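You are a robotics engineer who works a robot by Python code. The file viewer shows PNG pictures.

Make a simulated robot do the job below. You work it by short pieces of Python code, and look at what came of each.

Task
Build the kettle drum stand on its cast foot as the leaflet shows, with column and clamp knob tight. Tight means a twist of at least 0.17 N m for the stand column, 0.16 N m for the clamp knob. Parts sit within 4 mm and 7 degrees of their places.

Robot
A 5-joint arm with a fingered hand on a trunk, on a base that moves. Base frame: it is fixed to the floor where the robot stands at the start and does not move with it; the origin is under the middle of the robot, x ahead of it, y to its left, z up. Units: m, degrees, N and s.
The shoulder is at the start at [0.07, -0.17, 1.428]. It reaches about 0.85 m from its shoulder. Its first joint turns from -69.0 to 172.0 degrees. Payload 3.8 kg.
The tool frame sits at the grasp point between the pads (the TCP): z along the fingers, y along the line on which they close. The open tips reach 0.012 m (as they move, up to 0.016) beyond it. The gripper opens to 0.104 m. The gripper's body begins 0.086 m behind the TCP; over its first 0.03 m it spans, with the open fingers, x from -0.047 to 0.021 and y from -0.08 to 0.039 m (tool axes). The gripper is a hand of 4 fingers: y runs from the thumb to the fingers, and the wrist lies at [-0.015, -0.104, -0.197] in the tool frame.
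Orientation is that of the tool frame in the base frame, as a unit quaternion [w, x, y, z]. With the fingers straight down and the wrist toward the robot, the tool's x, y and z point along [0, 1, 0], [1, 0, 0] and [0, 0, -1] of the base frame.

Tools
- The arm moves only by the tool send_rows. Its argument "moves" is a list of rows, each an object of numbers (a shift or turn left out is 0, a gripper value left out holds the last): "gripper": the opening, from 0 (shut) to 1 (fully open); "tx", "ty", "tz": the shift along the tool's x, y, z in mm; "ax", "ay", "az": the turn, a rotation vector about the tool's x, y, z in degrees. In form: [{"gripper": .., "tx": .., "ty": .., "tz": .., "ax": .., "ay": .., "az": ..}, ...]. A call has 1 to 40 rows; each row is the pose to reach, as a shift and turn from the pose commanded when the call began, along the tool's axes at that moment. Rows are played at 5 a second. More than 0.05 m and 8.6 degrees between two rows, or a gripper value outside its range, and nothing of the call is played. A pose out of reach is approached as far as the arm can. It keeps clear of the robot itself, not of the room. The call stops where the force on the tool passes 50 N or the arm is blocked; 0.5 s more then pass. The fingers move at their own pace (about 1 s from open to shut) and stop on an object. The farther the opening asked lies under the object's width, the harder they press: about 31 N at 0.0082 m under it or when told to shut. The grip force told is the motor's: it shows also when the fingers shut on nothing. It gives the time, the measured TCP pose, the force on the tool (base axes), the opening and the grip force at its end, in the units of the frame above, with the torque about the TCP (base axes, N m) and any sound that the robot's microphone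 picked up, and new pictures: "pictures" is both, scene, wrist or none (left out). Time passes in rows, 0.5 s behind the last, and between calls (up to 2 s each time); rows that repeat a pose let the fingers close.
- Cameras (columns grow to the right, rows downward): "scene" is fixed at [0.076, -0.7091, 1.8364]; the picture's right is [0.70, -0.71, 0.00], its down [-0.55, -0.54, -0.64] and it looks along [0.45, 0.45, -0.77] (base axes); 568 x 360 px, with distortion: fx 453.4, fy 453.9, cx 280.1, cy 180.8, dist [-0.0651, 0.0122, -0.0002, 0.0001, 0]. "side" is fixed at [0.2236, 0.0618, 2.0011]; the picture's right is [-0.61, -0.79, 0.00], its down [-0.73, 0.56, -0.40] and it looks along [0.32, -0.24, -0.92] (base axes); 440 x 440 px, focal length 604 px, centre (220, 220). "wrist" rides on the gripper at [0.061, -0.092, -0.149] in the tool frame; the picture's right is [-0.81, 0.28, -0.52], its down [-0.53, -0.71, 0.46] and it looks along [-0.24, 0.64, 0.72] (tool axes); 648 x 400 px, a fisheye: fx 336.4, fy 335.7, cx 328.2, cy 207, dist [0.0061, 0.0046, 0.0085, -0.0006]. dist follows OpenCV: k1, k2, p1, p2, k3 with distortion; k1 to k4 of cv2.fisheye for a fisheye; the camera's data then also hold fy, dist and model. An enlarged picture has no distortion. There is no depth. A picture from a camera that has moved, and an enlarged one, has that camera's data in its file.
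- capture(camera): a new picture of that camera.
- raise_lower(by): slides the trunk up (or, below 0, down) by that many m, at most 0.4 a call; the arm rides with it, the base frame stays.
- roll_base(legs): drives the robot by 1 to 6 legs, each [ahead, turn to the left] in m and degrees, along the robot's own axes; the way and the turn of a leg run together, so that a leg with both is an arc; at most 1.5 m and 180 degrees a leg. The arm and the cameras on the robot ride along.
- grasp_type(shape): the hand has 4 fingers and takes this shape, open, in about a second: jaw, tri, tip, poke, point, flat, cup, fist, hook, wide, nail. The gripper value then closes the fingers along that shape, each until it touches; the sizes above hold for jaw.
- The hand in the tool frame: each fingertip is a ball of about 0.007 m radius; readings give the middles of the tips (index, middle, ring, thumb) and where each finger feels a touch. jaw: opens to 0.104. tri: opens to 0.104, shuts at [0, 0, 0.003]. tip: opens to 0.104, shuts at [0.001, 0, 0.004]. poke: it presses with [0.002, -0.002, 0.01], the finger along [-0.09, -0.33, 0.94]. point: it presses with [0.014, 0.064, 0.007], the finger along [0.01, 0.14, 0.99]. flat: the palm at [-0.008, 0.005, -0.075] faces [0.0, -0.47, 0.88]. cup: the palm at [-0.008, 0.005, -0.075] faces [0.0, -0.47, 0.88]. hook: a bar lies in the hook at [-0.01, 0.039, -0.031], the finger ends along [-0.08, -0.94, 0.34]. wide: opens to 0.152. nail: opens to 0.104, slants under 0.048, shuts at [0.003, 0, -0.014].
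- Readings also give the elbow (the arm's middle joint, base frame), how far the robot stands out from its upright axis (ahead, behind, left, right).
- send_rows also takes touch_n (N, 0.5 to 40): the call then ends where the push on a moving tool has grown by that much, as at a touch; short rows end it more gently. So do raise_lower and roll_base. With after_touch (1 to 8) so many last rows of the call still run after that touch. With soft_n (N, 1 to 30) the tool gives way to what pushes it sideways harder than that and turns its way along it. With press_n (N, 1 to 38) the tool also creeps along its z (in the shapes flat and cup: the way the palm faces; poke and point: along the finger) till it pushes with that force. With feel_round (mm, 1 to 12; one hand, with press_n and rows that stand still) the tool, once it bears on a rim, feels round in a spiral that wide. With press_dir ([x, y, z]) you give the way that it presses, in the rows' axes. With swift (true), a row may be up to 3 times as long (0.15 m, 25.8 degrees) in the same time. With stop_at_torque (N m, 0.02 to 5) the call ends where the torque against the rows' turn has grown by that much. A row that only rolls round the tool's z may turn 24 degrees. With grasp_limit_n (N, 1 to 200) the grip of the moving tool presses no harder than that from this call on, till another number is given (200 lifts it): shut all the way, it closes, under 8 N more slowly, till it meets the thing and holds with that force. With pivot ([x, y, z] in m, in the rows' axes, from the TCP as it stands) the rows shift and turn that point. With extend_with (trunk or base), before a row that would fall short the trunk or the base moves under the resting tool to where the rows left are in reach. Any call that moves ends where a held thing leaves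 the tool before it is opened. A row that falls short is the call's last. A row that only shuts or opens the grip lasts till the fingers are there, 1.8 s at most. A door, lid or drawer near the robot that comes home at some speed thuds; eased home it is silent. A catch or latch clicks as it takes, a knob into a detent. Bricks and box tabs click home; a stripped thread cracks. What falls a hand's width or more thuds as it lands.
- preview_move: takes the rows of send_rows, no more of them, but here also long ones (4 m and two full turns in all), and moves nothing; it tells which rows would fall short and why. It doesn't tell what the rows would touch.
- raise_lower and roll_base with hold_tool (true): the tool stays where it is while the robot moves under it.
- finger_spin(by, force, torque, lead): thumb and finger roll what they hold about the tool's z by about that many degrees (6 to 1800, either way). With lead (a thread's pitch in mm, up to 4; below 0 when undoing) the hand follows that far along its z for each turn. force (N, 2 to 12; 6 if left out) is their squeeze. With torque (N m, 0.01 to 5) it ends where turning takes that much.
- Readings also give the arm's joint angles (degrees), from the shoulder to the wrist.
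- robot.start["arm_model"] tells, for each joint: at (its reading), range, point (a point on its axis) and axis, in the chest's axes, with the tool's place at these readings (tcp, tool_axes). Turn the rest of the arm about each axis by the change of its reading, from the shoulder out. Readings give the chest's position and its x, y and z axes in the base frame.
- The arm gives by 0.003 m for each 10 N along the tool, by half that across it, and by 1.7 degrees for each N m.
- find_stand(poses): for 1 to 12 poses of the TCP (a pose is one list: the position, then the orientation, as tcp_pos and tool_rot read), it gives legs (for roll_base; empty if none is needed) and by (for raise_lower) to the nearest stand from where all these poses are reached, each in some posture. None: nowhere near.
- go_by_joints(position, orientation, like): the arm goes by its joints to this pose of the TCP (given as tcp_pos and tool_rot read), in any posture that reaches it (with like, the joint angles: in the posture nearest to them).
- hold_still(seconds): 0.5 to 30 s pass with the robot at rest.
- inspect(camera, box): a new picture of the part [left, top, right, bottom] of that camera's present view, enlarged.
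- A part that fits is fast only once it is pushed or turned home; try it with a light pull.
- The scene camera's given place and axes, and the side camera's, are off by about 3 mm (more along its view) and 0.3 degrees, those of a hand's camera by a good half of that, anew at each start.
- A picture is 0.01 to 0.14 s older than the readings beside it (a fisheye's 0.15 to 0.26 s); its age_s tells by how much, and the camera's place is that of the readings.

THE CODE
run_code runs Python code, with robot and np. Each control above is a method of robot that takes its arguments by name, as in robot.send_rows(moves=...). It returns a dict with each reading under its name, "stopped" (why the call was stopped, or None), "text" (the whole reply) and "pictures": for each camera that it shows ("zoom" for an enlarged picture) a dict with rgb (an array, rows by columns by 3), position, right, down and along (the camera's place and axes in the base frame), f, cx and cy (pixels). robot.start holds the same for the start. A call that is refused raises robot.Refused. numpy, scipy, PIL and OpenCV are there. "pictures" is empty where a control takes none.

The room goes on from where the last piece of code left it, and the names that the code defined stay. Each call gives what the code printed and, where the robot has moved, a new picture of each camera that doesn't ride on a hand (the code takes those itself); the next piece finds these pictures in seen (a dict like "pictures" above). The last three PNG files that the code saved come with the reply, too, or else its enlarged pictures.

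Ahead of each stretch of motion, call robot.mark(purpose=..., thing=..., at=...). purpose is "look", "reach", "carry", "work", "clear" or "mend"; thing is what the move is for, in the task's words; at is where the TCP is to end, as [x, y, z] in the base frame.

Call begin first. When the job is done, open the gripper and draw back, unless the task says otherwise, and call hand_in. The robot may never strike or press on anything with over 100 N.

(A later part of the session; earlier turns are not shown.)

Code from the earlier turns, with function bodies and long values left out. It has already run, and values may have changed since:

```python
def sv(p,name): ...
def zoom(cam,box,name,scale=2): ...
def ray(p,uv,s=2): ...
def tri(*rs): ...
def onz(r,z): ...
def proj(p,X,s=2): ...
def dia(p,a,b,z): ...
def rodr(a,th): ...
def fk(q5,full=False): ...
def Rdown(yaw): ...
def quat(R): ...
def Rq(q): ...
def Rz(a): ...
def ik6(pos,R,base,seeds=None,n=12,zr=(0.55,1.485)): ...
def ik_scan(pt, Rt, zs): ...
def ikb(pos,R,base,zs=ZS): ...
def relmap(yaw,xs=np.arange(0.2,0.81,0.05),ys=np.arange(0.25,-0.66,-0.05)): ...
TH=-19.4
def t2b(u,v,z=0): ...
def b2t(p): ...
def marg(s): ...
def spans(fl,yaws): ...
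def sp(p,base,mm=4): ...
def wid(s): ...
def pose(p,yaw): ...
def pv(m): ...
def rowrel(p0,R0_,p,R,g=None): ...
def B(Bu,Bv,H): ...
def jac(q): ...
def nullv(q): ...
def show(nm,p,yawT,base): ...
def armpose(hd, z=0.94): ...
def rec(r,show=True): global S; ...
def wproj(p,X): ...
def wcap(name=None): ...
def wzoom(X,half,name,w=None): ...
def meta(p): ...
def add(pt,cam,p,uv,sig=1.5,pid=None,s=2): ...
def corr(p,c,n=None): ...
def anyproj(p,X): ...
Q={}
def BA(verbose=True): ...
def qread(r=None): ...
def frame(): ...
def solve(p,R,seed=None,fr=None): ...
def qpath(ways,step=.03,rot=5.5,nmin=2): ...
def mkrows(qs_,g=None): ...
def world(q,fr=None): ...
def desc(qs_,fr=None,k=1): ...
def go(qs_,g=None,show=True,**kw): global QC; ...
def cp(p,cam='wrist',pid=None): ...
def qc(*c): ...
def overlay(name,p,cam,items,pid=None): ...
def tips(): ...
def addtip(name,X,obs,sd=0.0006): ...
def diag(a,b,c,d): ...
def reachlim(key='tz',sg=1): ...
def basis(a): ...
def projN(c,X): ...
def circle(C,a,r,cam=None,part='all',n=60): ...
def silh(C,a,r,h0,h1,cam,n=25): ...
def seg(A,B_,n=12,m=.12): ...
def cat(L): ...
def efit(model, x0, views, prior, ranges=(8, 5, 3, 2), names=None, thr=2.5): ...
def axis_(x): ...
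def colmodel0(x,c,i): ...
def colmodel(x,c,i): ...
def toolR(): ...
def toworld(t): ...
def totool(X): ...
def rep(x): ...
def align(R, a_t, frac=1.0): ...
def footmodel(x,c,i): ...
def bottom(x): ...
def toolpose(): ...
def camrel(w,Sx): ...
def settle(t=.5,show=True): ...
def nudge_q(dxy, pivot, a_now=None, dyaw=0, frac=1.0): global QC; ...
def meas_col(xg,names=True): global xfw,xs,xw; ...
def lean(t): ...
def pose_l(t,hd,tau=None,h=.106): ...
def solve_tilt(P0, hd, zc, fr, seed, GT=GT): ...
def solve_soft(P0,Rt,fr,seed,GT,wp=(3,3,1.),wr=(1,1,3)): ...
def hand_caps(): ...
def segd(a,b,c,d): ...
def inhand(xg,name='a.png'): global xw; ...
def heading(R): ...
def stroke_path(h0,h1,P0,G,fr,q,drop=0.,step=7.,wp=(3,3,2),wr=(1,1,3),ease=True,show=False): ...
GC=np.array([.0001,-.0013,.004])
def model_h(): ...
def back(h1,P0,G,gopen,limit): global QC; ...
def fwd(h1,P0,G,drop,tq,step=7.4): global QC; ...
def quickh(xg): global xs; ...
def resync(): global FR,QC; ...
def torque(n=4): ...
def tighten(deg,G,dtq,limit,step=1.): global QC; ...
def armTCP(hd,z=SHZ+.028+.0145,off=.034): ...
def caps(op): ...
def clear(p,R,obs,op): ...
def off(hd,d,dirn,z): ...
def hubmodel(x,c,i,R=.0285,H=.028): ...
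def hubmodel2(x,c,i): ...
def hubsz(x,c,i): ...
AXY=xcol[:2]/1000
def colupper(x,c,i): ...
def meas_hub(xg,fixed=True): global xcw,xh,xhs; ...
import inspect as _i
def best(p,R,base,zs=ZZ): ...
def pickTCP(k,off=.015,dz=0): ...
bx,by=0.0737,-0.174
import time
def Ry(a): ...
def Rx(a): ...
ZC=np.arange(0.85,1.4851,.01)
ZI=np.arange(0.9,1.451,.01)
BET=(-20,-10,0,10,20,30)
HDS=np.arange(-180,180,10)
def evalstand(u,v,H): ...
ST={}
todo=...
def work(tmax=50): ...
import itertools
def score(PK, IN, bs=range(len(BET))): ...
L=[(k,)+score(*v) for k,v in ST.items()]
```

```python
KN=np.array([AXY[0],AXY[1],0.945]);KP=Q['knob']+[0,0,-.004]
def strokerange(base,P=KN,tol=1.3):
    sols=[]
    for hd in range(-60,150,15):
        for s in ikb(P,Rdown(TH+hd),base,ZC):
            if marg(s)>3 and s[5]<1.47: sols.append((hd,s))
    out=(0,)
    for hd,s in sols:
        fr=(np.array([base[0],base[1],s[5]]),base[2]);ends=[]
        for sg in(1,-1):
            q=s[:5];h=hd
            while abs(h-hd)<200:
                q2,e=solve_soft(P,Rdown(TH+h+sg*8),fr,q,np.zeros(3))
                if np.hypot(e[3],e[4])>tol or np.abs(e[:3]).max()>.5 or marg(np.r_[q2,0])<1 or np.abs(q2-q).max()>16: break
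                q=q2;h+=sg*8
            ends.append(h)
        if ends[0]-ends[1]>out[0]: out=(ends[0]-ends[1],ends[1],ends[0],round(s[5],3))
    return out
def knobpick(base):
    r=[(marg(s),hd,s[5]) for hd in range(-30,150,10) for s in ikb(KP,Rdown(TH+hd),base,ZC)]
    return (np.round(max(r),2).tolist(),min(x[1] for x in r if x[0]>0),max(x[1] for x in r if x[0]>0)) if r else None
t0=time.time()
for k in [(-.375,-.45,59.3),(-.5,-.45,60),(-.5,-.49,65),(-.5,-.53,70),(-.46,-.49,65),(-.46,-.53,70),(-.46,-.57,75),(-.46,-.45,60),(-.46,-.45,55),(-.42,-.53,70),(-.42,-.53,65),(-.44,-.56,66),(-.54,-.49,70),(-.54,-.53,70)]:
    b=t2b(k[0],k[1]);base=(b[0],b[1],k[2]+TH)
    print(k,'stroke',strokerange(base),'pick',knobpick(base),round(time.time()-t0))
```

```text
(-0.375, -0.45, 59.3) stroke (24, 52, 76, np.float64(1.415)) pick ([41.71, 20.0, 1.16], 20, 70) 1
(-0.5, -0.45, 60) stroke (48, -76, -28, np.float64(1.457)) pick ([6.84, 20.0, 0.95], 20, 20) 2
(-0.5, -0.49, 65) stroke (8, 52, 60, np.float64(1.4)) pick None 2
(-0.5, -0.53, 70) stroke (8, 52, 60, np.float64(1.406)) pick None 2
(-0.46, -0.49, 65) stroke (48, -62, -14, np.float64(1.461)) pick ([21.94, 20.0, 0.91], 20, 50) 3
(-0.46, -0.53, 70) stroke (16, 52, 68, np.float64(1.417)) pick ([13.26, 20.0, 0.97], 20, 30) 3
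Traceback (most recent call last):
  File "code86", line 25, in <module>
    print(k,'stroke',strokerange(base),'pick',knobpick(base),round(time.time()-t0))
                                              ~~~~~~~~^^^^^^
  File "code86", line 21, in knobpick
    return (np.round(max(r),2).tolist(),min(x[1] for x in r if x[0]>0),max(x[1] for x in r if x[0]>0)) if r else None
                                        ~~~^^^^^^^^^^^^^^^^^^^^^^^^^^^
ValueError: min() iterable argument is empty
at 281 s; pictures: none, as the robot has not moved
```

```python
base=(bx,by,59.3+TH)
for hd in range(-40,131,10):
    print(hd,[np.round(s,2).tolist() for s in ikb(KN,Rdown(TH+hd),base,np.arange(.9,1.6,.005))])
s=best(KN,Rdown(TH+70),base);fr=(np.array([bx,by,1.414]),base[2])
q,e=solve_soft(KN,Rdown(TH+84),fr,s[:5],np.zeros(3))
_=stroke_path(84,-25,KN,np.zeros(3),fr,q,show=True)
```

```text
-40 []
-30 []
-20 [[-19.79, 39.64, 129.8, -107.72, 93.98, 1.36]]
-10 [[-24.7, 41.48, 128.7, -96.87, 89.67, 1.38]]
0 [[-29.09, 43.33, 126.69, -85.61, 85.15, 1.4]]
10 [[-32.67, 44.74, 123.6, -74.03, 79.91, 1.42]]
20 [[-34.56, 44.07, 118.35, -61.56, 72.18, 1.45]]
30 [[-55.33, 85.64, 130.56, -57.72, 109.58, 1.37], [-31.12, 35.5, 102.91, -43.35, 55.74, 1.52]]
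40 [[-51.6, 75.64, 125.02, -46.85, 90.97, 1.39]]
50 [[-51.82, 74.48, 120.5, -36.27, 81.86, 1.41]]
60 [[-53.11, 76.54, 116.84, -26.38, 75.98, 1.41]]
70 [[-54.65, 79.8, 113.57, -17.03, 71.16, 1.41]]
80 [[-56.22, 83.64, 110.55, -8.17, 66.69, 1.41]]
90 [[-57.79, 87.8, 107.69, 0.23, 62.31, 1.41]]
100 [[-59.36, 92.16, 104.98, 8.16, 57.86, 1.4]]
110 [[-60.98, 96.66, 102.4, 15.58, 53.23, 1.4]]
120 [[-62.72, 101.28, 99.93, 22.43, 48.37, 1.39]]
130 [[-64.64, 105.97, 97.57, 28.65, 43.2, 1.39]]
79 [-56  82 111  -9  66] [-0.  -0.   0.1  0.6 -0.5 -0. ]
74 [-55  81 112 -13  69] [-0.  -0.   0.   0.2 -0.1 -0. ]
68 [-54  79 114 -18  72] [-0.  -0.   0.   0.1 -0.1  0. ]
62 [-53  76 116 -24  74] [-0.  -0.   0.   0.3 -0.2  0. ]
56 [-52  73 117 -29  76] [-0.  -0.   0.1  0.7 -0.5  0. ]
50 [-50  69 119 -35  77] [-0.  -0.   0.1  1.1 -1.   0. ]
43 [-48  65 121 -41  78] [-0.  -0.   0.   1.2 -1.6  0. ]
36 [-45  60 122 -48  78] [-0.  -0.   0.   0.9 -2.1  0. ]
30 [-42  56 123 -56  78] [-0.  -0.  -0.   0.4 -2.2 -0. ]
23 [-39  52 124 -63  78] [-0.  -0.  -0.  -0.  -1.8 -0. ]
16 [-35  48 124 -69  79] [-0.   0.  -0.  -0.2 -1.  -0. ]
9 [-33  45 124 -75  81] [-0.   0.  -0.  -0.1 -0.2 -0. ]
3 [-30  43 124 -81  83] [ 0.  -0.   0.   0.3  0.6  0. ]
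-3 [-27  41 124 -86  85] [ 0.  -0.   0.   0.9  1.3  0. ]
-9 [-25  39 123 -90  88] [ 0.  -0.   0.   1.5  1.8  0. ]
-15 [-23  37 122 -94  91] [ 0.  -0.   0.1  2.   2.2  0. ]
-20 [-21  36 122 -98  94] [ 0.  -0.   0.1  2.6  2.4  0. ]
-25 [ -19   35  121 -101   96] [ 0.  -0.   0.1  3.   2.6  0. ]
at 281 s; pictures: none, as the robot has not moved
```

```python
def knobpick(base):
    r=[(marg(s),hd,s[5]) for hd in range(-30,150,10) for s in ikb(KP,Rdown(TH+hd),base,ZC) if marg(s)>2]
    return (np.round(max(r),2).tolist(),min(x[1] for x in r),max(x[1] for x in r)) if r else None
t0=time.time()
for k in [(-.375,-.45,59.3),(-.5,-.45,60),(-.5,-.49,65),(-.5,-.53,70),(-.46,-.49,65),(-.46,-.53,70),(-.46,-.57,75),(-.46,-.45,60),(-.46,-.45,55),(-.42,-.53,70),(-.42,-.53,65),(-.44,-.56,66),(-.54,-.49,70),(-.54,-.53,70),(-.46,-.37,50),(-.46,-.41,55),(-.5,-.41,55),(-.46,-.49,60),(-.42,-.49,62),(-.42,-.45,58)]:
    b=t2b(k[0],k[1]);base=(b[0],b[1],k[2]+TH)
    print(k,'stroke',strokerange(base,tol=2.6),'pick',knobpick(base),round(time.time()-t0))
```

```text
(-0.375, -0.45, 59.3) stroke (88, -12, 76, np.float64(1.415)) pick ([41.71, 20.0, 1.16], 20, 70) 1
(-0.5, -0.45, 60) stroke (64, -84, -20, np.float64(1.457)) pick ([6.84, 20.0, 0.95], 20, 20) 2
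(-0.5, -0.49, 65) stroke (16, 127, 143, np.float64(1.323)) pick None 2
(-0.5, -0.53, 70) stroke (16, 127, 143, np.float64(1.327)) pick None 2
(-0.46, -0.49, 65) stroke (64, -69, -5, np.float64(1.458)) pick ([21.94, 20.0, 0.91], 20, 20) 3
(-0.46, -0.53, 70) stroke (16, 52, 68, np.float64(1.417)) pick ([13.26, 20.0, 0.97], 20, 30) 3
(-0.46, -0.57, 75) stroke (24, 52, 76, np.float64(1.421)) pick None 3
(-0.46, -0.45, 60) stroke (80, -79, 1, np.float64(1.467)) pick ([25.2, 20.0, 0.88], 20, 20) 4
(-0.46, -0.45, 55) stroke (24, -46, -22, np.float64(1.376)) pick None 5
(-0.42, -0.53, 70) stroke (88, -64, 24, np.float64(1.466)) pick ([24.28, 20.0, 0.9], 20, 60) 6
(-0.42, -0.53, 65) stroke (32, -39, -7, np.float64(1.395)) pick None 6
(-0.44, -0.56, 66) stroke (24, -31, -7, np.float64(1.389)) pick ([5.07, 30.0, 0.96], 30, 30) 7
(-0.54, -0.49, 70) stroke (8, 45, 53, np.float64(1.417)) pick None 7
(-0.54, -0.53, 70) stroke (16, 37, 53, np.float64(1.392)) pick None 7
(-0.46, -0.37, 50) stroke (56, -70, -14, np.float64(1.433)) pick None 8
(-0.46, -0.41, 55) stroke (56, -70, -14, np.float64(1.438)) pick ([20.98, 20.0, 0.85], 20, 20) 8
(-0.5, -0.41, 55) stroke (80, -94, -14, np.float64(1.461)) pick ([13.32, 20.0, 0.9], 20, 20) 9
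(-0.46, -0.49, 60) stroke (24, -46, -22, np.float64(1.388)) pick ([9.82, 30.0, 0.85], 30, 30) 9
(-0.42, -0.49, 62) stroke (48, -47, 1, np.float64(1.409)) pick ([26.39, 20.0, 0.95], 20, 20) 10
(-0.42, -0.45, 58) stroke (48, -47, 1, np.float64(1.414)) pick ([23.24, 20.0, 1.17], 20, 20) 11
at 281 s; pictures: none, as the robot has not moved
```

```python
Za=zoom('side',[100,220,190,315],'a.png');Wq=wzoom(Q['a3bend'],60,'b.png');Zc=zoom('side',[105,265,185,315],'c.png')
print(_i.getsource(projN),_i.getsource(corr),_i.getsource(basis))
```

```text
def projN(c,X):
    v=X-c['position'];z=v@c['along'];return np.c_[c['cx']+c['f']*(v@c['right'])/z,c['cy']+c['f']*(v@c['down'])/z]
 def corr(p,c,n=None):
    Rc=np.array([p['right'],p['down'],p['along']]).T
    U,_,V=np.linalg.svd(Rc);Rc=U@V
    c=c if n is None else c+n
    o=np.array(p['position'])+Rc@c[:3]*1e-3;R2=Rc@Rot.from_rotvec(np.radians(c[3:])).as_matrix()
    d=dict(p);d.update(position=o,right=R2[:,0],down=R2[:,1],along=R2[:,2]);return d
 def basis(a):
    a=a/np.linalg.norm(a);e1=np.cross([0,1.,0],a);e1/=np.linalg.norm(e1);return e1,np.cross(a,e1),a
at 281 s; pictures: a.png, b.png, c.png
```

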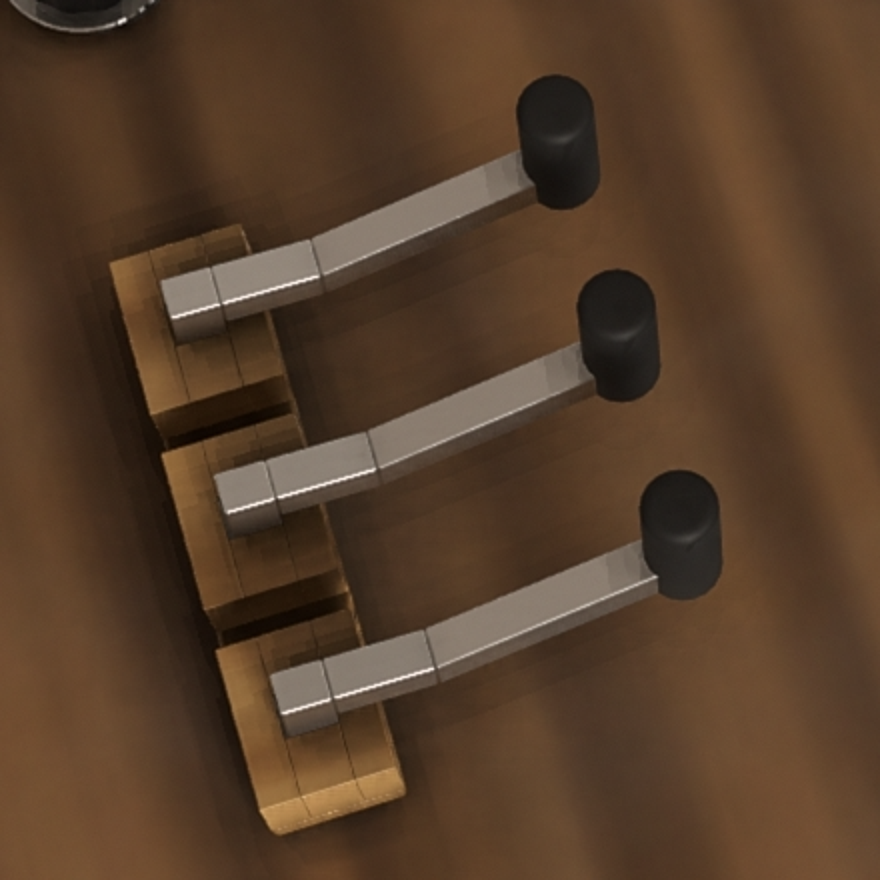

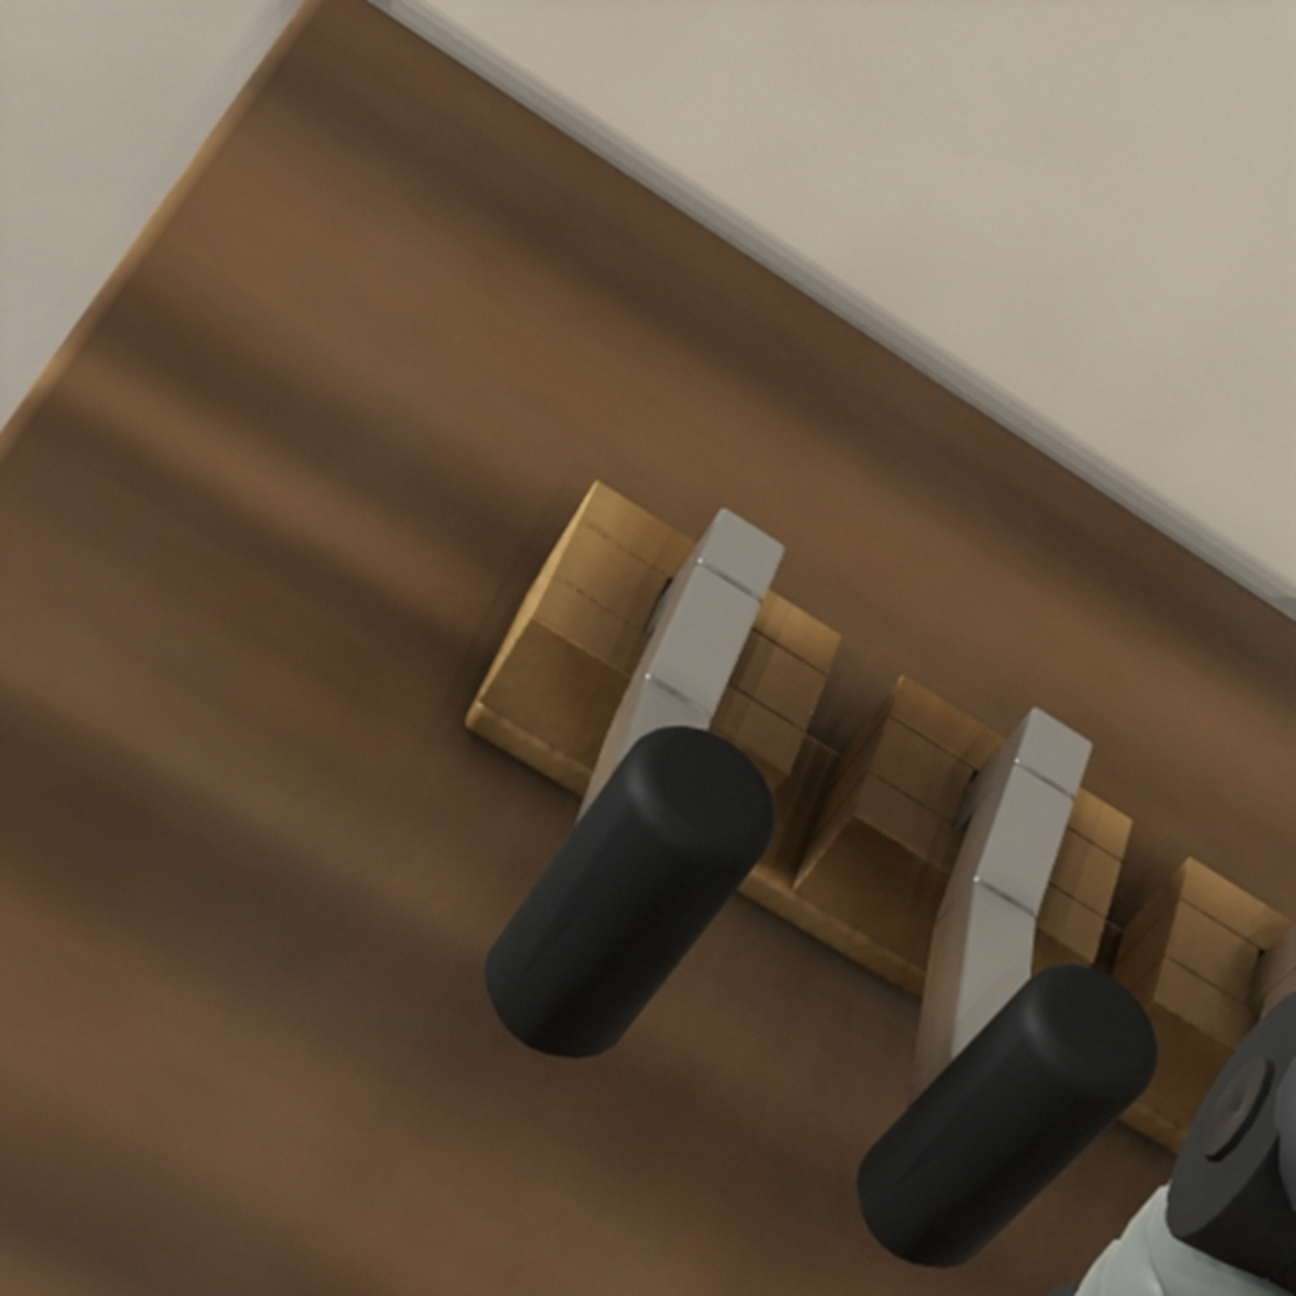

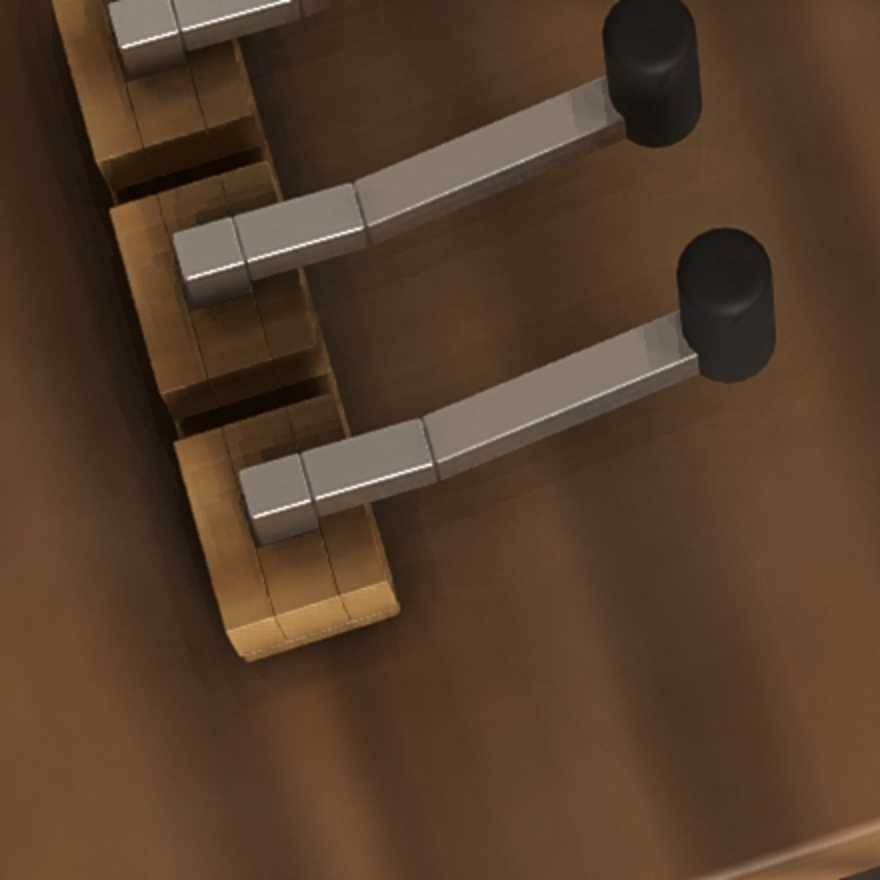

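```python
AD=dict(BH=10.,XB=30.,SL=20.,TX=93.,Z0=8.,Z1=48.,TR=9.,PL=34.,W=5.,PX=6.)
def armR(x): # x[3]=table heading of the bar, x[4]=droop (tip down +), x[5]=roll
    return Rz(TH+x[3])@Ry(x[4])@Rx(x[5])
def boxedges(c,Rb,h,cam,skip=(),dens=.7):
    # visible edges of a box (centre c, axes Rb, half sizes h, m)
    L=[];d=Rb.T@(cam['position']-c)
    for a in range(3):
        b,e=(a+1)%3,(a+2)%3
        for sb in(1,-1):
            for se in(1,-1):
                key=[0,0,0];key[b]=sb;key[e]=se
                if tuple(key) in skip: continue
                if sb*d[b]>h[b] or se*d[e]>h[e]:
                    A=np.array(key)*h;B_=A.copy();A[a]=-h[a];B_[a]=h[a]
                    L.append((tuple(key),c+Rb@A,c+Rb@B_))
    return L
def inbox(P,cam,c,Rb,h):
    # is the sight line from the camera to P blocked by this box?
    o=Rb.T@(cam['position']-c);D=(P-cam['position'])@Rb;D=np.where(np.abs(D)<1e-9,1e-9,D)
    t1=(-h-o)/D;t2=(h-o)/D;tn=np.minimum(t1,t2).max(1);tf=np.maximum(t1,t2).min(1)
    return (tn<tf)&(tn<1-1e-4)&(tf>0)
def incap(P,cam,A,B_,r):
    o=cam['position'];D=P-o;Ln=np.linalg.norm(D,axis=1);D=D/Ln[:,None];out=np.zeros(len(P),bool)
    for t in np.linspace(0,1,max(2,int(np.linalg.norm(B_-A)/(r*.4)))):
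        c=A+(B_-A)*t-o;s=np.minimum(D@c,Ln);out|=np.linalg.norm(c-D*s[:,None],axis=1)<r
    return out
def armparts(x,D):
    R=armR(x);C=np.array(x[:3])/1000;m=.001
    s=np.radians(D['SL']);Ls=(D['TX']-D['XB'])/np.cos(s);Rs=R@Ry(-D['SL'])
    peg=(C+R@np.array([0,0,-D['PL']/2])*m,R,np.array([D['PX'],D['W'],D['PL']/2])*m)
    flat=(C+R@np.array([(D['PX']+D['XB'])/2,0,-D['BH']/2])*m,R,np.array([(D['XB']-D['PX'])/2,D['W'],D['BH']/2])*m)
    slo=(C+R@np.array([D['XB'],0,-D['BH']/2])*m+Rs@np.array([Ls/2,0,0])*m,Rs,np.array([Ls/2,D['W'],D['BH']/2])*m)
    return peg,flat,slo,(C+R@np.array([D['TX'],0,D['Z0']])*m,C+R@np.array([D['TX'],0,D['Z1']])*m)
def armedges(x,cam,D=None,cam0=None,x0=None):
    D=D or AD;peg,flat,slo,tip=armparts(x,D);ref=armparts(x0 if x0 is not None else x,AD);L=[]
    for bx_,rf,skip,n in((peg,ref[0],(),(8,8,18)),(flat,ref[1],[(-1,1,0),(-1,-1,0),(-1,0,1),(-1,0,-1),(1,0,-1),(1,1,0),(1,-1,0)],(14,6,6)),(slo,ref[2],[(s,a,b) for s in(1,-1) for a,b in((1,0),(-1,0),(0,1),(0,-1))],(30,6,6))):
        for key,_,_ in boxedges(*rf,cam,skip):
            a=key.index(0);A=np.array(key)*bx_[2];B_=A.copy();A[a]=-bx_[2][a];B_[a]=bx_[2][a]
            L.append(seg(bx_[0]+bx_[1]@A,bx_[0]+bx_[1]@B_,n[a],.12 if n[a]<10 else .05))
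    a=tip[1]-tip[0];h=np.linalg.norm(a);a/=h;r=D['TR']/1000
    L+=[silh(tip[0],a,r,.003,h-.004,cam,14),circle(tip[0]+a*.0008,a,r,cam,'near',24),circle(tip[1]-a*.0012,a,r-.0004,cam,'far',24)]
    return cat(L)
def armmask(x,cam,extra=None):
    X,_=armedges(x,cam);peg,flat,slo,tip=armparts(x,AD);ok=np.ones(len(X),bool);n=len(X)-28-24
    for c,R,h in(peg,flat,slo): ok&=~inbox(X,cam,c,R,h-.0003)
    ok[:n]&=~incap(X[:n],cam,tip[0]+[0,0,.005],tip[1]-[0,0,.005],.0105)
    if extra: ok&=extra(X,cam)
    return ok
Za=cp(Za,'side');Zc=cp(Zc,'side');Wq=cp(Wq);RV=[Za,Wq,Zc]
XA={k:np.r_[Q[k+'peg']*1000,-90,3,0] for k in('a1','a2','a3')}
def fitrack(keys,views,names):
    global AD
    ks=['BH','XB','SL','TX','Z0','Z1','TR','W'];x0=np.r_[[AD[k] for k in ks],np.concatenate([XA[k] for k in keys])]
    MK={(k,i):armmask(XA[k],v,lambda X,c:(X[:,2]>.7655)&((X-c['position'])@c['along']>0)) for k in keys for i,v in enumerate(views)}
    def mdl(x,c,i):
        D=dict(AD,**dict(zip(ks,x[:8])));L=[]
        for j,k in enumerate(keys):
            X,T=armedges(x[8+6*j:14+6*j],c,D,x0=XA[k]);L.append((X[MK[k,i]],T[MK[k,i]]))
        return cat(L)
    x=efit(mdl,x0,views,np.r_[[2,2,5,3,8,5,1,.5],[2,2,2,2,2,2]*len(keys)],ranges=(16,10,6,4,3,2),names=names,thr=1.5)
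    AD=dict(AD,**dict(zip(ks,x[:8])))
    for j,k in enumerate(keys): XA[k]=x[8+6*j:14+6*j]
fitrack(['a2','a3'],RV,['a.png','b.png','c.png']);fitrack(['a2','a3'],RV,['a.png','b.png','c.png']);print(AD)
```

```text
fit [ -0.01  29.78  18.28  90.1    7.05  49.07   8.85   5.11 671.2  -21.71 781.21 -89.52   3.41  -0.25 624.05  -5.31 781.12 -89.71   3.45  -0.88] sd [0.07 0.05 0.14 0.06 0.12 0.13 0.02 0.01 0.03 0.03 0.05 0.05 0.08 0.11 0.03 0.03 0.05 0.05 0.08 0.1 ] inliers 983 of 1055
fit [ -0.01  29.79  18.17  90.1    6.91  48.93   8.84   5.11 671.16 -21.71 781.28 -89.5    3.4   -0.25 624.01  -5.32 781.22 -89.71   3.41  -0.93] sd [0.07 0.06 0.16 0.06 0.13 0.16 0.02 0.01 0.04 0.03 0.06 0.05 0.08 0.11 0.03 0.03 0.06 0.05 0.08 0.1 ] inliers 931 of 995
{'BH': np.float64(-0.0069350262219471945), 'XB': np.float64(29.789067130939664), 'SL': np.float64(18.169897663272646), 'TX': np.float64(90.09759125110413), 'Z0': np.float64(6.907017843339579), 'Z1': np.float64(48.92556059944729), 'TR': np.float64(8.84256731412975), 'PL': 34.0, 'W': np.float64(5.111554691988438), 'PX': 6.0}
at 281 s; pictures: a.png, b.png, c.png
```

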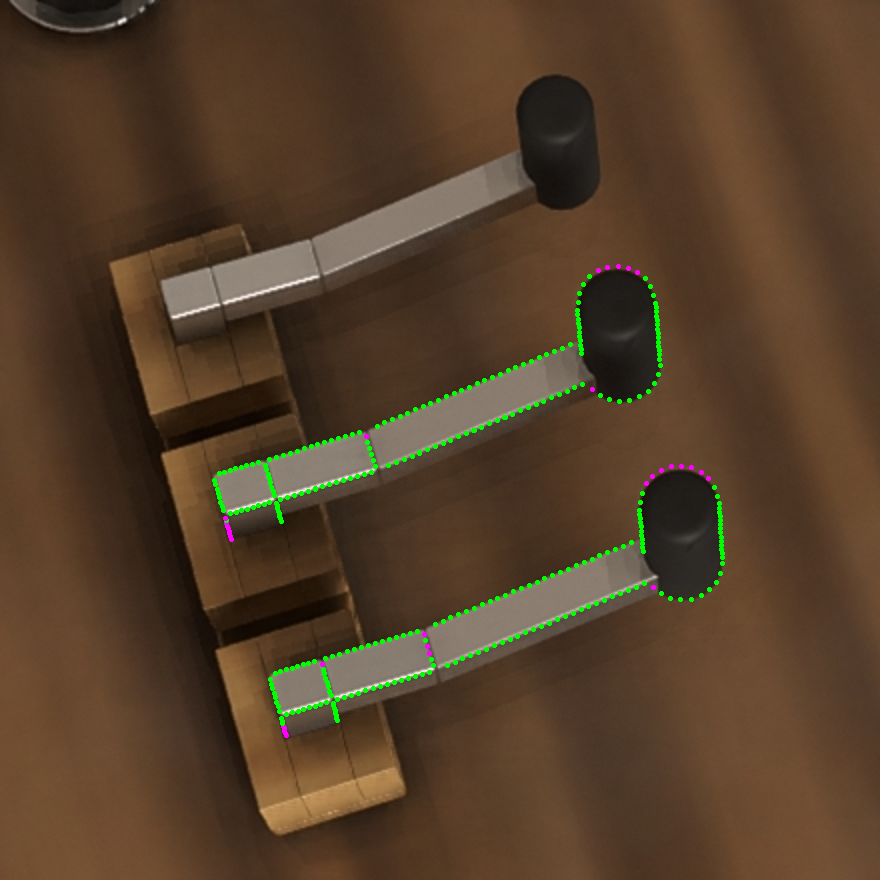

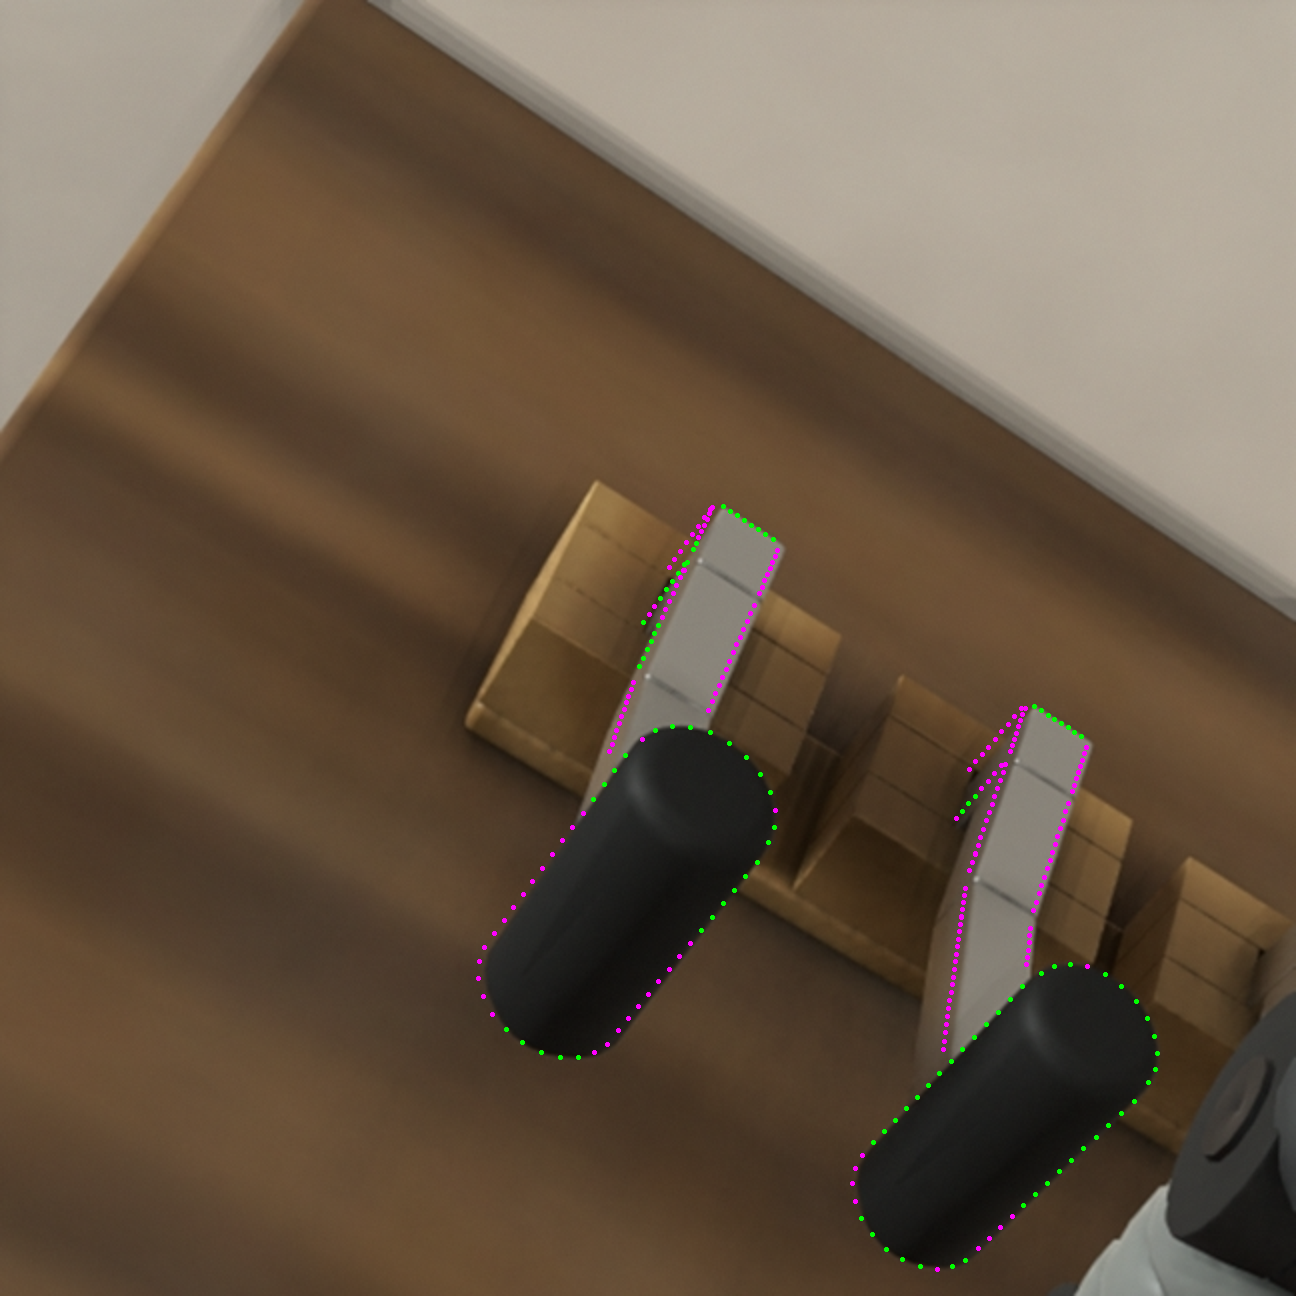

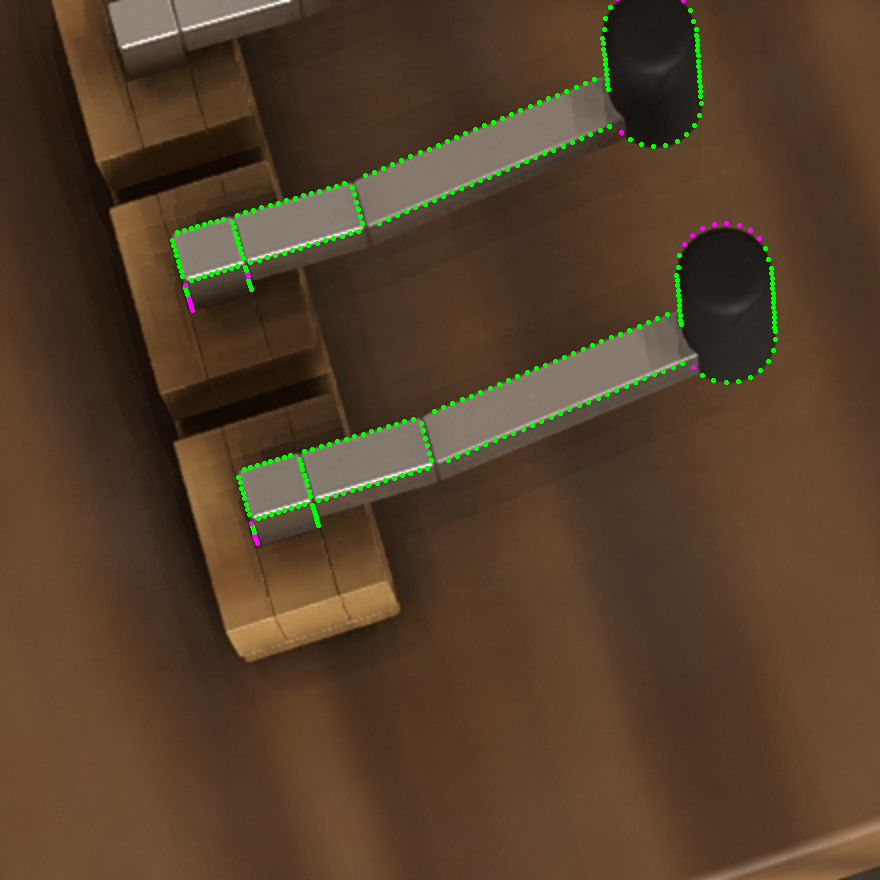

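```python
AD=dict(BH=10.,XB=30.,SL=18.4,TX=90.,Z0=7.,Z1=48.,TR=9.,PL=34.,W=5.,PX=6.)
def fitrack(keys,views,names,rg):
    global AD,woff
    ks=['BH','XB','SL','TX','Z0','Z1','TR','W'];x0=np.r_[[AD[k] for k in ks],np.concatenate([XA[k] for k in keys]),woff]
    MK={(k,i):armmask(XA[k],v,lambda X,c:(X[:,2]>.7655)) for k in keys for i,v in enumerate(views)}
    def mdl(x,c,i):
        D=dict(AD,**dict(zip(ks,x[:8])));L=[]
        for j,k in enumerate(keys):
            X,T=armedges(x[8+6*j:14+6*j],c,D,x0=XA[k]);L.append((X[MK[k,i]]+(x[-3:]/1000 if i==1 else 0),T[MK[k,i]]))
        return cat(L)
    x=efit(mdl,x0,views,np.r_[[.3,.3,2,1,3,3,.3,.1],[1,1,.5,2,2,2]*len(keys),.7,.7,.7],ranges=rg,names=names,thr=1.0)
    AD=dict(AD,**dict(zip(ks,x[:8])));woff=x[-3:]
    for j,k in enumerate(keys): XA[k]=x[8+6*j:14+6*j]
woff=np.r_[t2b(.001,0)-t2b(0,0)]*1000
for k in('a2','a3'): XA[k][2]=780.3;XA[k][5]=0
fitrack(['a2','a3'],RV,['a.png','b.png','c.png'],(3,3,2,2));print({k:round(float(v),2) for k,v in AD.items()})
```

```text
fit [ 10.2   29.82  19.33  90.06   7.27  48.9    8.87   5.02 671.52 -21.79 780.39 -89.77   3.32   0.27 624.32  -5.38 780.24 -89.78   3.37   0.16   1.03   0.57
   0.07] sd [0.06 0.05 0.12 0.06 0.12 0.13 0.01 0.01 0.12 0.04 0.32 0.04 0.08 0.08 0.11 0.03 0.32 0.03 0.08 0.07 0.11 0.19 0.28] inliers 1164 of 1204
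{'BH': 10.2, 'XB': 29.82, 'SL': 19.33, 'TX': 90.06, 'Z0': 7.27, 'Z1': 48.9, 'TR': 8.87, 'PL': 34.0, 'W': 5.02, 'PX': 6.0}
at 281 s; pictures: a.png, b.png, c.png
```

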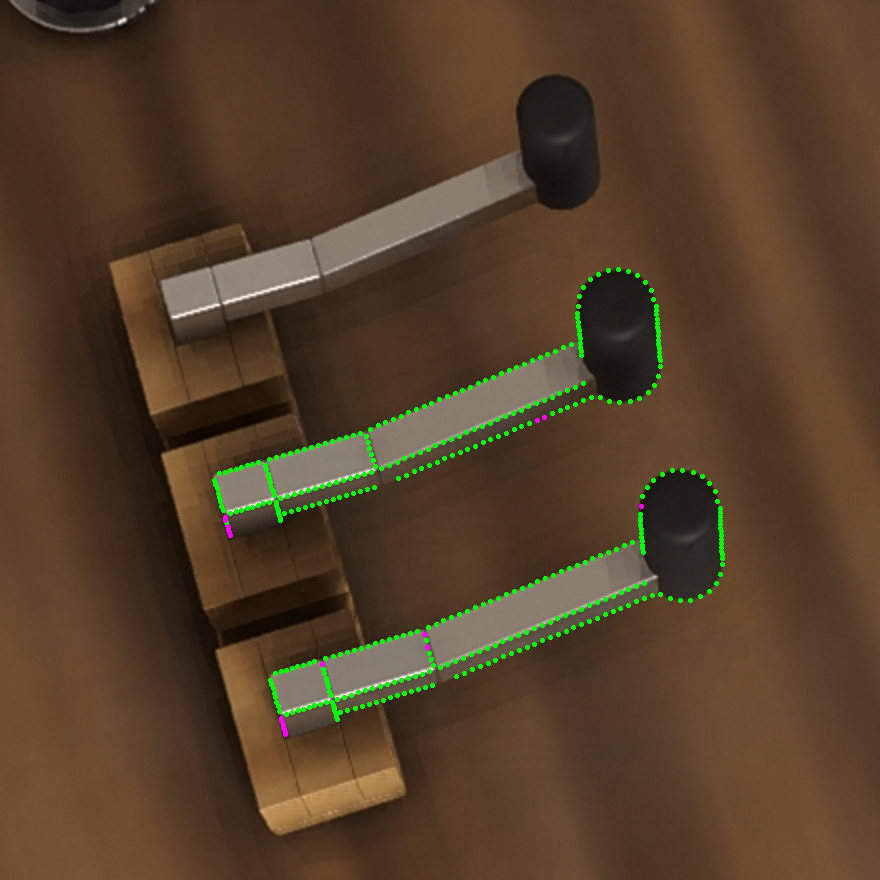

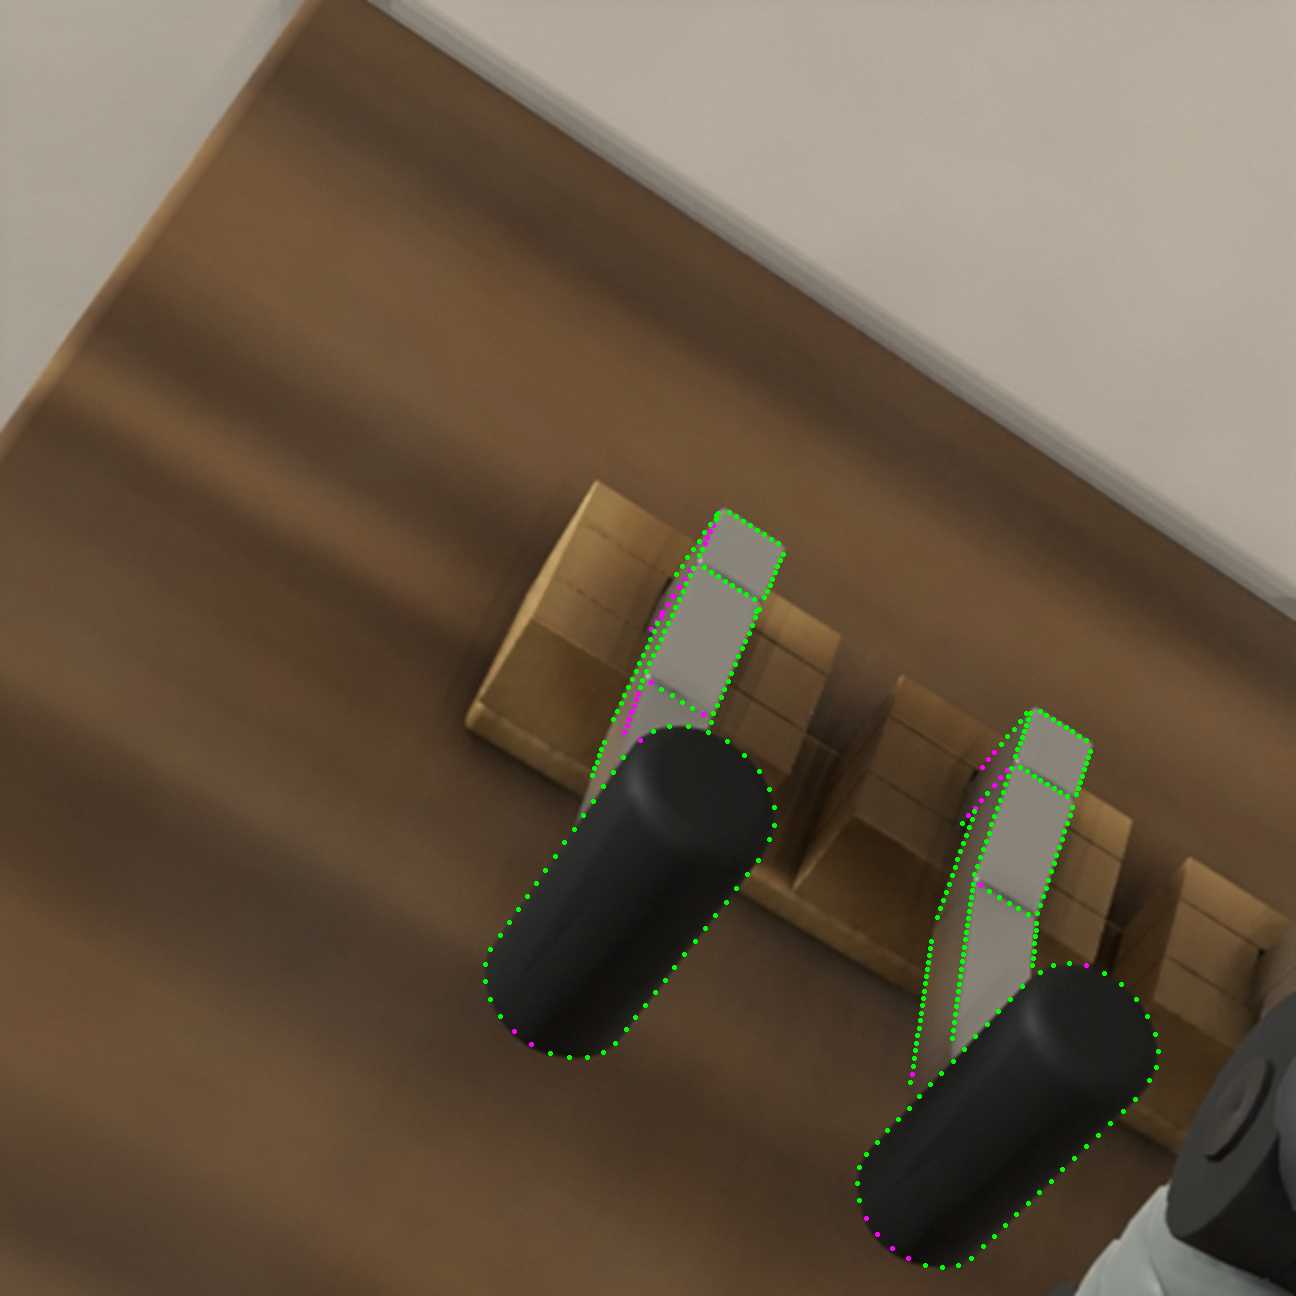

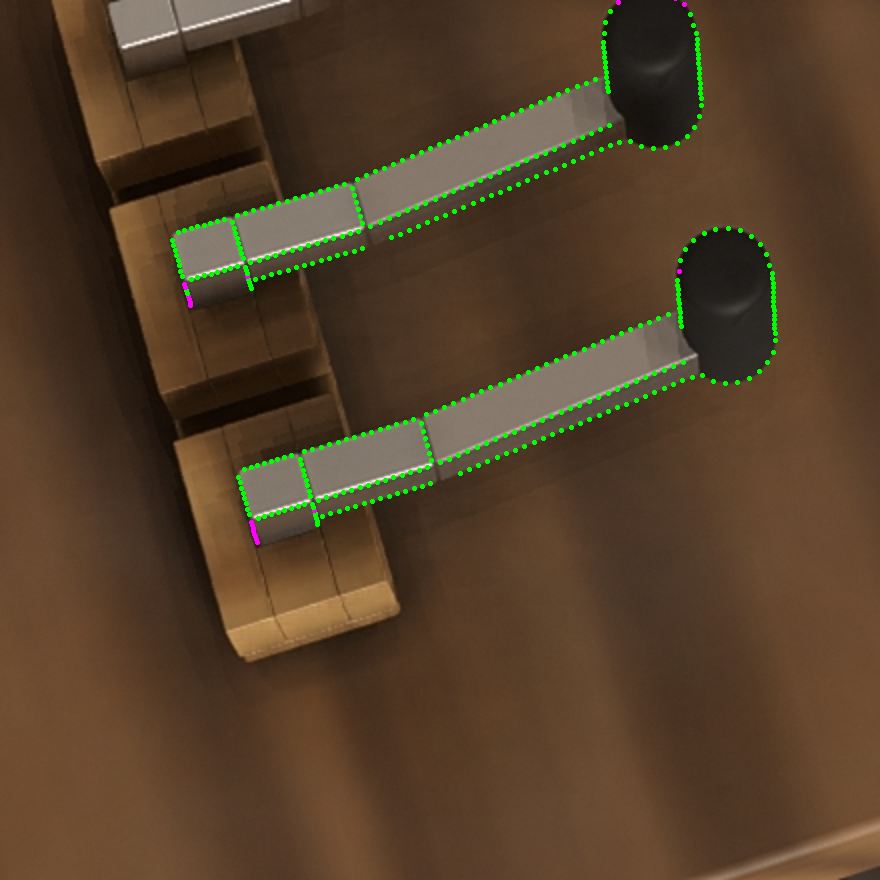

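```python
XA['a1']=np.r_[Q['a1peg'][:2]*1000+(XA['a2'][:2]-Q['a2peg'][:2]*1000),780.3,-89.8,3.3,0]
HANDP=[([.061,-.092,-.149],.028),([-.015,-.104,-.197],.05),([-.012,0,-.1],.045),([0,.03,-.07],.03),([0,-.03,-.05],.02),([0,.02,0],.012),([0,-.02,0],.012)]
def room(qs_,fr=None,held=()):
    vm=-9;zm=9;um=-9
    for q in qs_:
        p,R=world(q,fr)
        for c,r in HANDP+list(held):
            t=b2t(p+R@np.array(c));vm=max(vm,t[1]+r);zm=min(zm,t[2]-r);um=max(um,t[0]+r)
    print('max v %.3f  max u %.3f  min z %.3f'%(vm,um,zm))
def pickpose(k,off=15.):
    x=XA[k];Ra=armR(x);R=Ra@np.array([[-1,0,0],[0,1,0],[0,0,-1.]])
    return x[:3]/1000+Ra@np.array([off,0,-5])/1000-R@np.array([0,GC[1],.0038]),R
P,R=pickpose('a1');print(b2t(P),heading(R),R.round(3))
for H in(82,85,87,90): print(H,best(P,R,(bx,by,H+TH)))
robot.mark(purpose='clear',thing='hub',at=[0.56,-0.272,0.966])
rec(robot.send_rows(moves=[{'gripper':.72}]),False);print(S['grip_width'],S['contact_force'],S['touch'])
rec(robot.raise_lower(by=.06),False);print(S['tcp_pos'],S['stopped'])
robot.mark(purpose='reach',thing='first arm',at=P.round(4).tolist())
rec(robot.roll_base(legs=[[0,27.7]]));resync()
```

```text
[ 0.1915 -0.1252  0.7782] 0.2000000000000135 [[ 0.328  0.944  0.019]
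 [ 0.943 -0.329  0.054]
 [ 0.058  0.    -0.998]]
82 [ -2.3842  36.6659  81.7056 -72.2214  86.8315   1.3153]
85 [ -4.4638  37.091   76.1462 -66.7961  90.5246   1.3443]
87 [ -5.5732  37.281   72.4168 -63.3874  92.8115   1.3615]
90 [ -6.8774  37.4368  66.7318 -58.4757  96.0098   1.3849]
Traceback (most recent call last):
  File "code92", line 16, in <module>
    rec(robot.send_rows(moves=[{'gripper':.72}]),False);print(S['grip_width'],S['contact_force'],S['touch'])
                                                                                                 ~^^^^^^^^^
KeyError: 'touch'
at 282 s; pictures: scene, side
```

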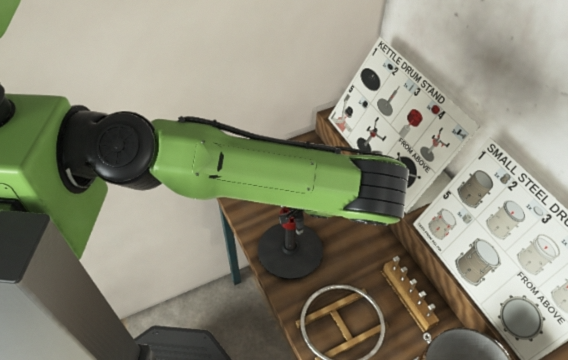

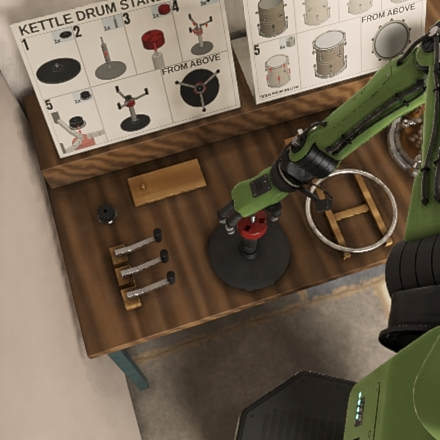

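```python
print(S['grip_width'],S['contact_force'],S['fingertips'])
robot.mark(purpose='clear',thing='hub',at=[0.56,-0.272,0.966])
rec(robot.raise_lower(by=.06),False);print(S['tcp_pos'],S['stopped'])
assert S['tcp_pos'][2]>.96 and not S['stopped']
robot.mark(purpose='reach',thing='first arm',at=P.round(4).tolist())
rec(robot.roll_base(legs=[[0,27.7]]));resync()
```

```text
0.075 [-0.5, -0.6, 0.6] [[0.0088, 0.0445, 0.0043], [-0.0088, 0.0451, 0.004], [-0.0246, -0.007, -0.0562], [0.0, -0.0449, 0.0034]]
[0.5596, -0.2719, 0.9658] None
time: 285.4
tcp_pos: [0.5506, -0.0344, 0.9657]
tool_rot: [-0.003, -0.028, 1.0, 0.004]
contact_force: [0.3, -0.2, -0.5]
wrist_torque: [0.01, 0.01, 0.0]
grip_width: 0.075
gripper_force: 0.1
shape: tri
fingertips: [[0.0088, 0.0445, 0.0043], [-0.0088, 0.0451, 0.004], [-0.0246, -0.007, -0.0562], [0.0, -0.0449, 0.0034]]
joint angles: [-56.7, 85.3, 0.0, 108.3, 0.0, -2.9, 64.5]
elbow: [0.5692, -0.3084, 1.3906]
trunk travel left (down, up): [-0.885, 0.055]
robot x, y, heading: [0.0771, -0.1717, 67.8]
stands out: [0.381, 0.272, 0.309, 0.572]
chest position: [0.075, -0.1731, 1.4319]
chest axes: [[0.3801, 0.9249, 0.0004], [-0.9249, 0.3801, 0.0005], [0.0003, -0.0006, 1.0]]
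at 285 s; pictures: scene, side
```

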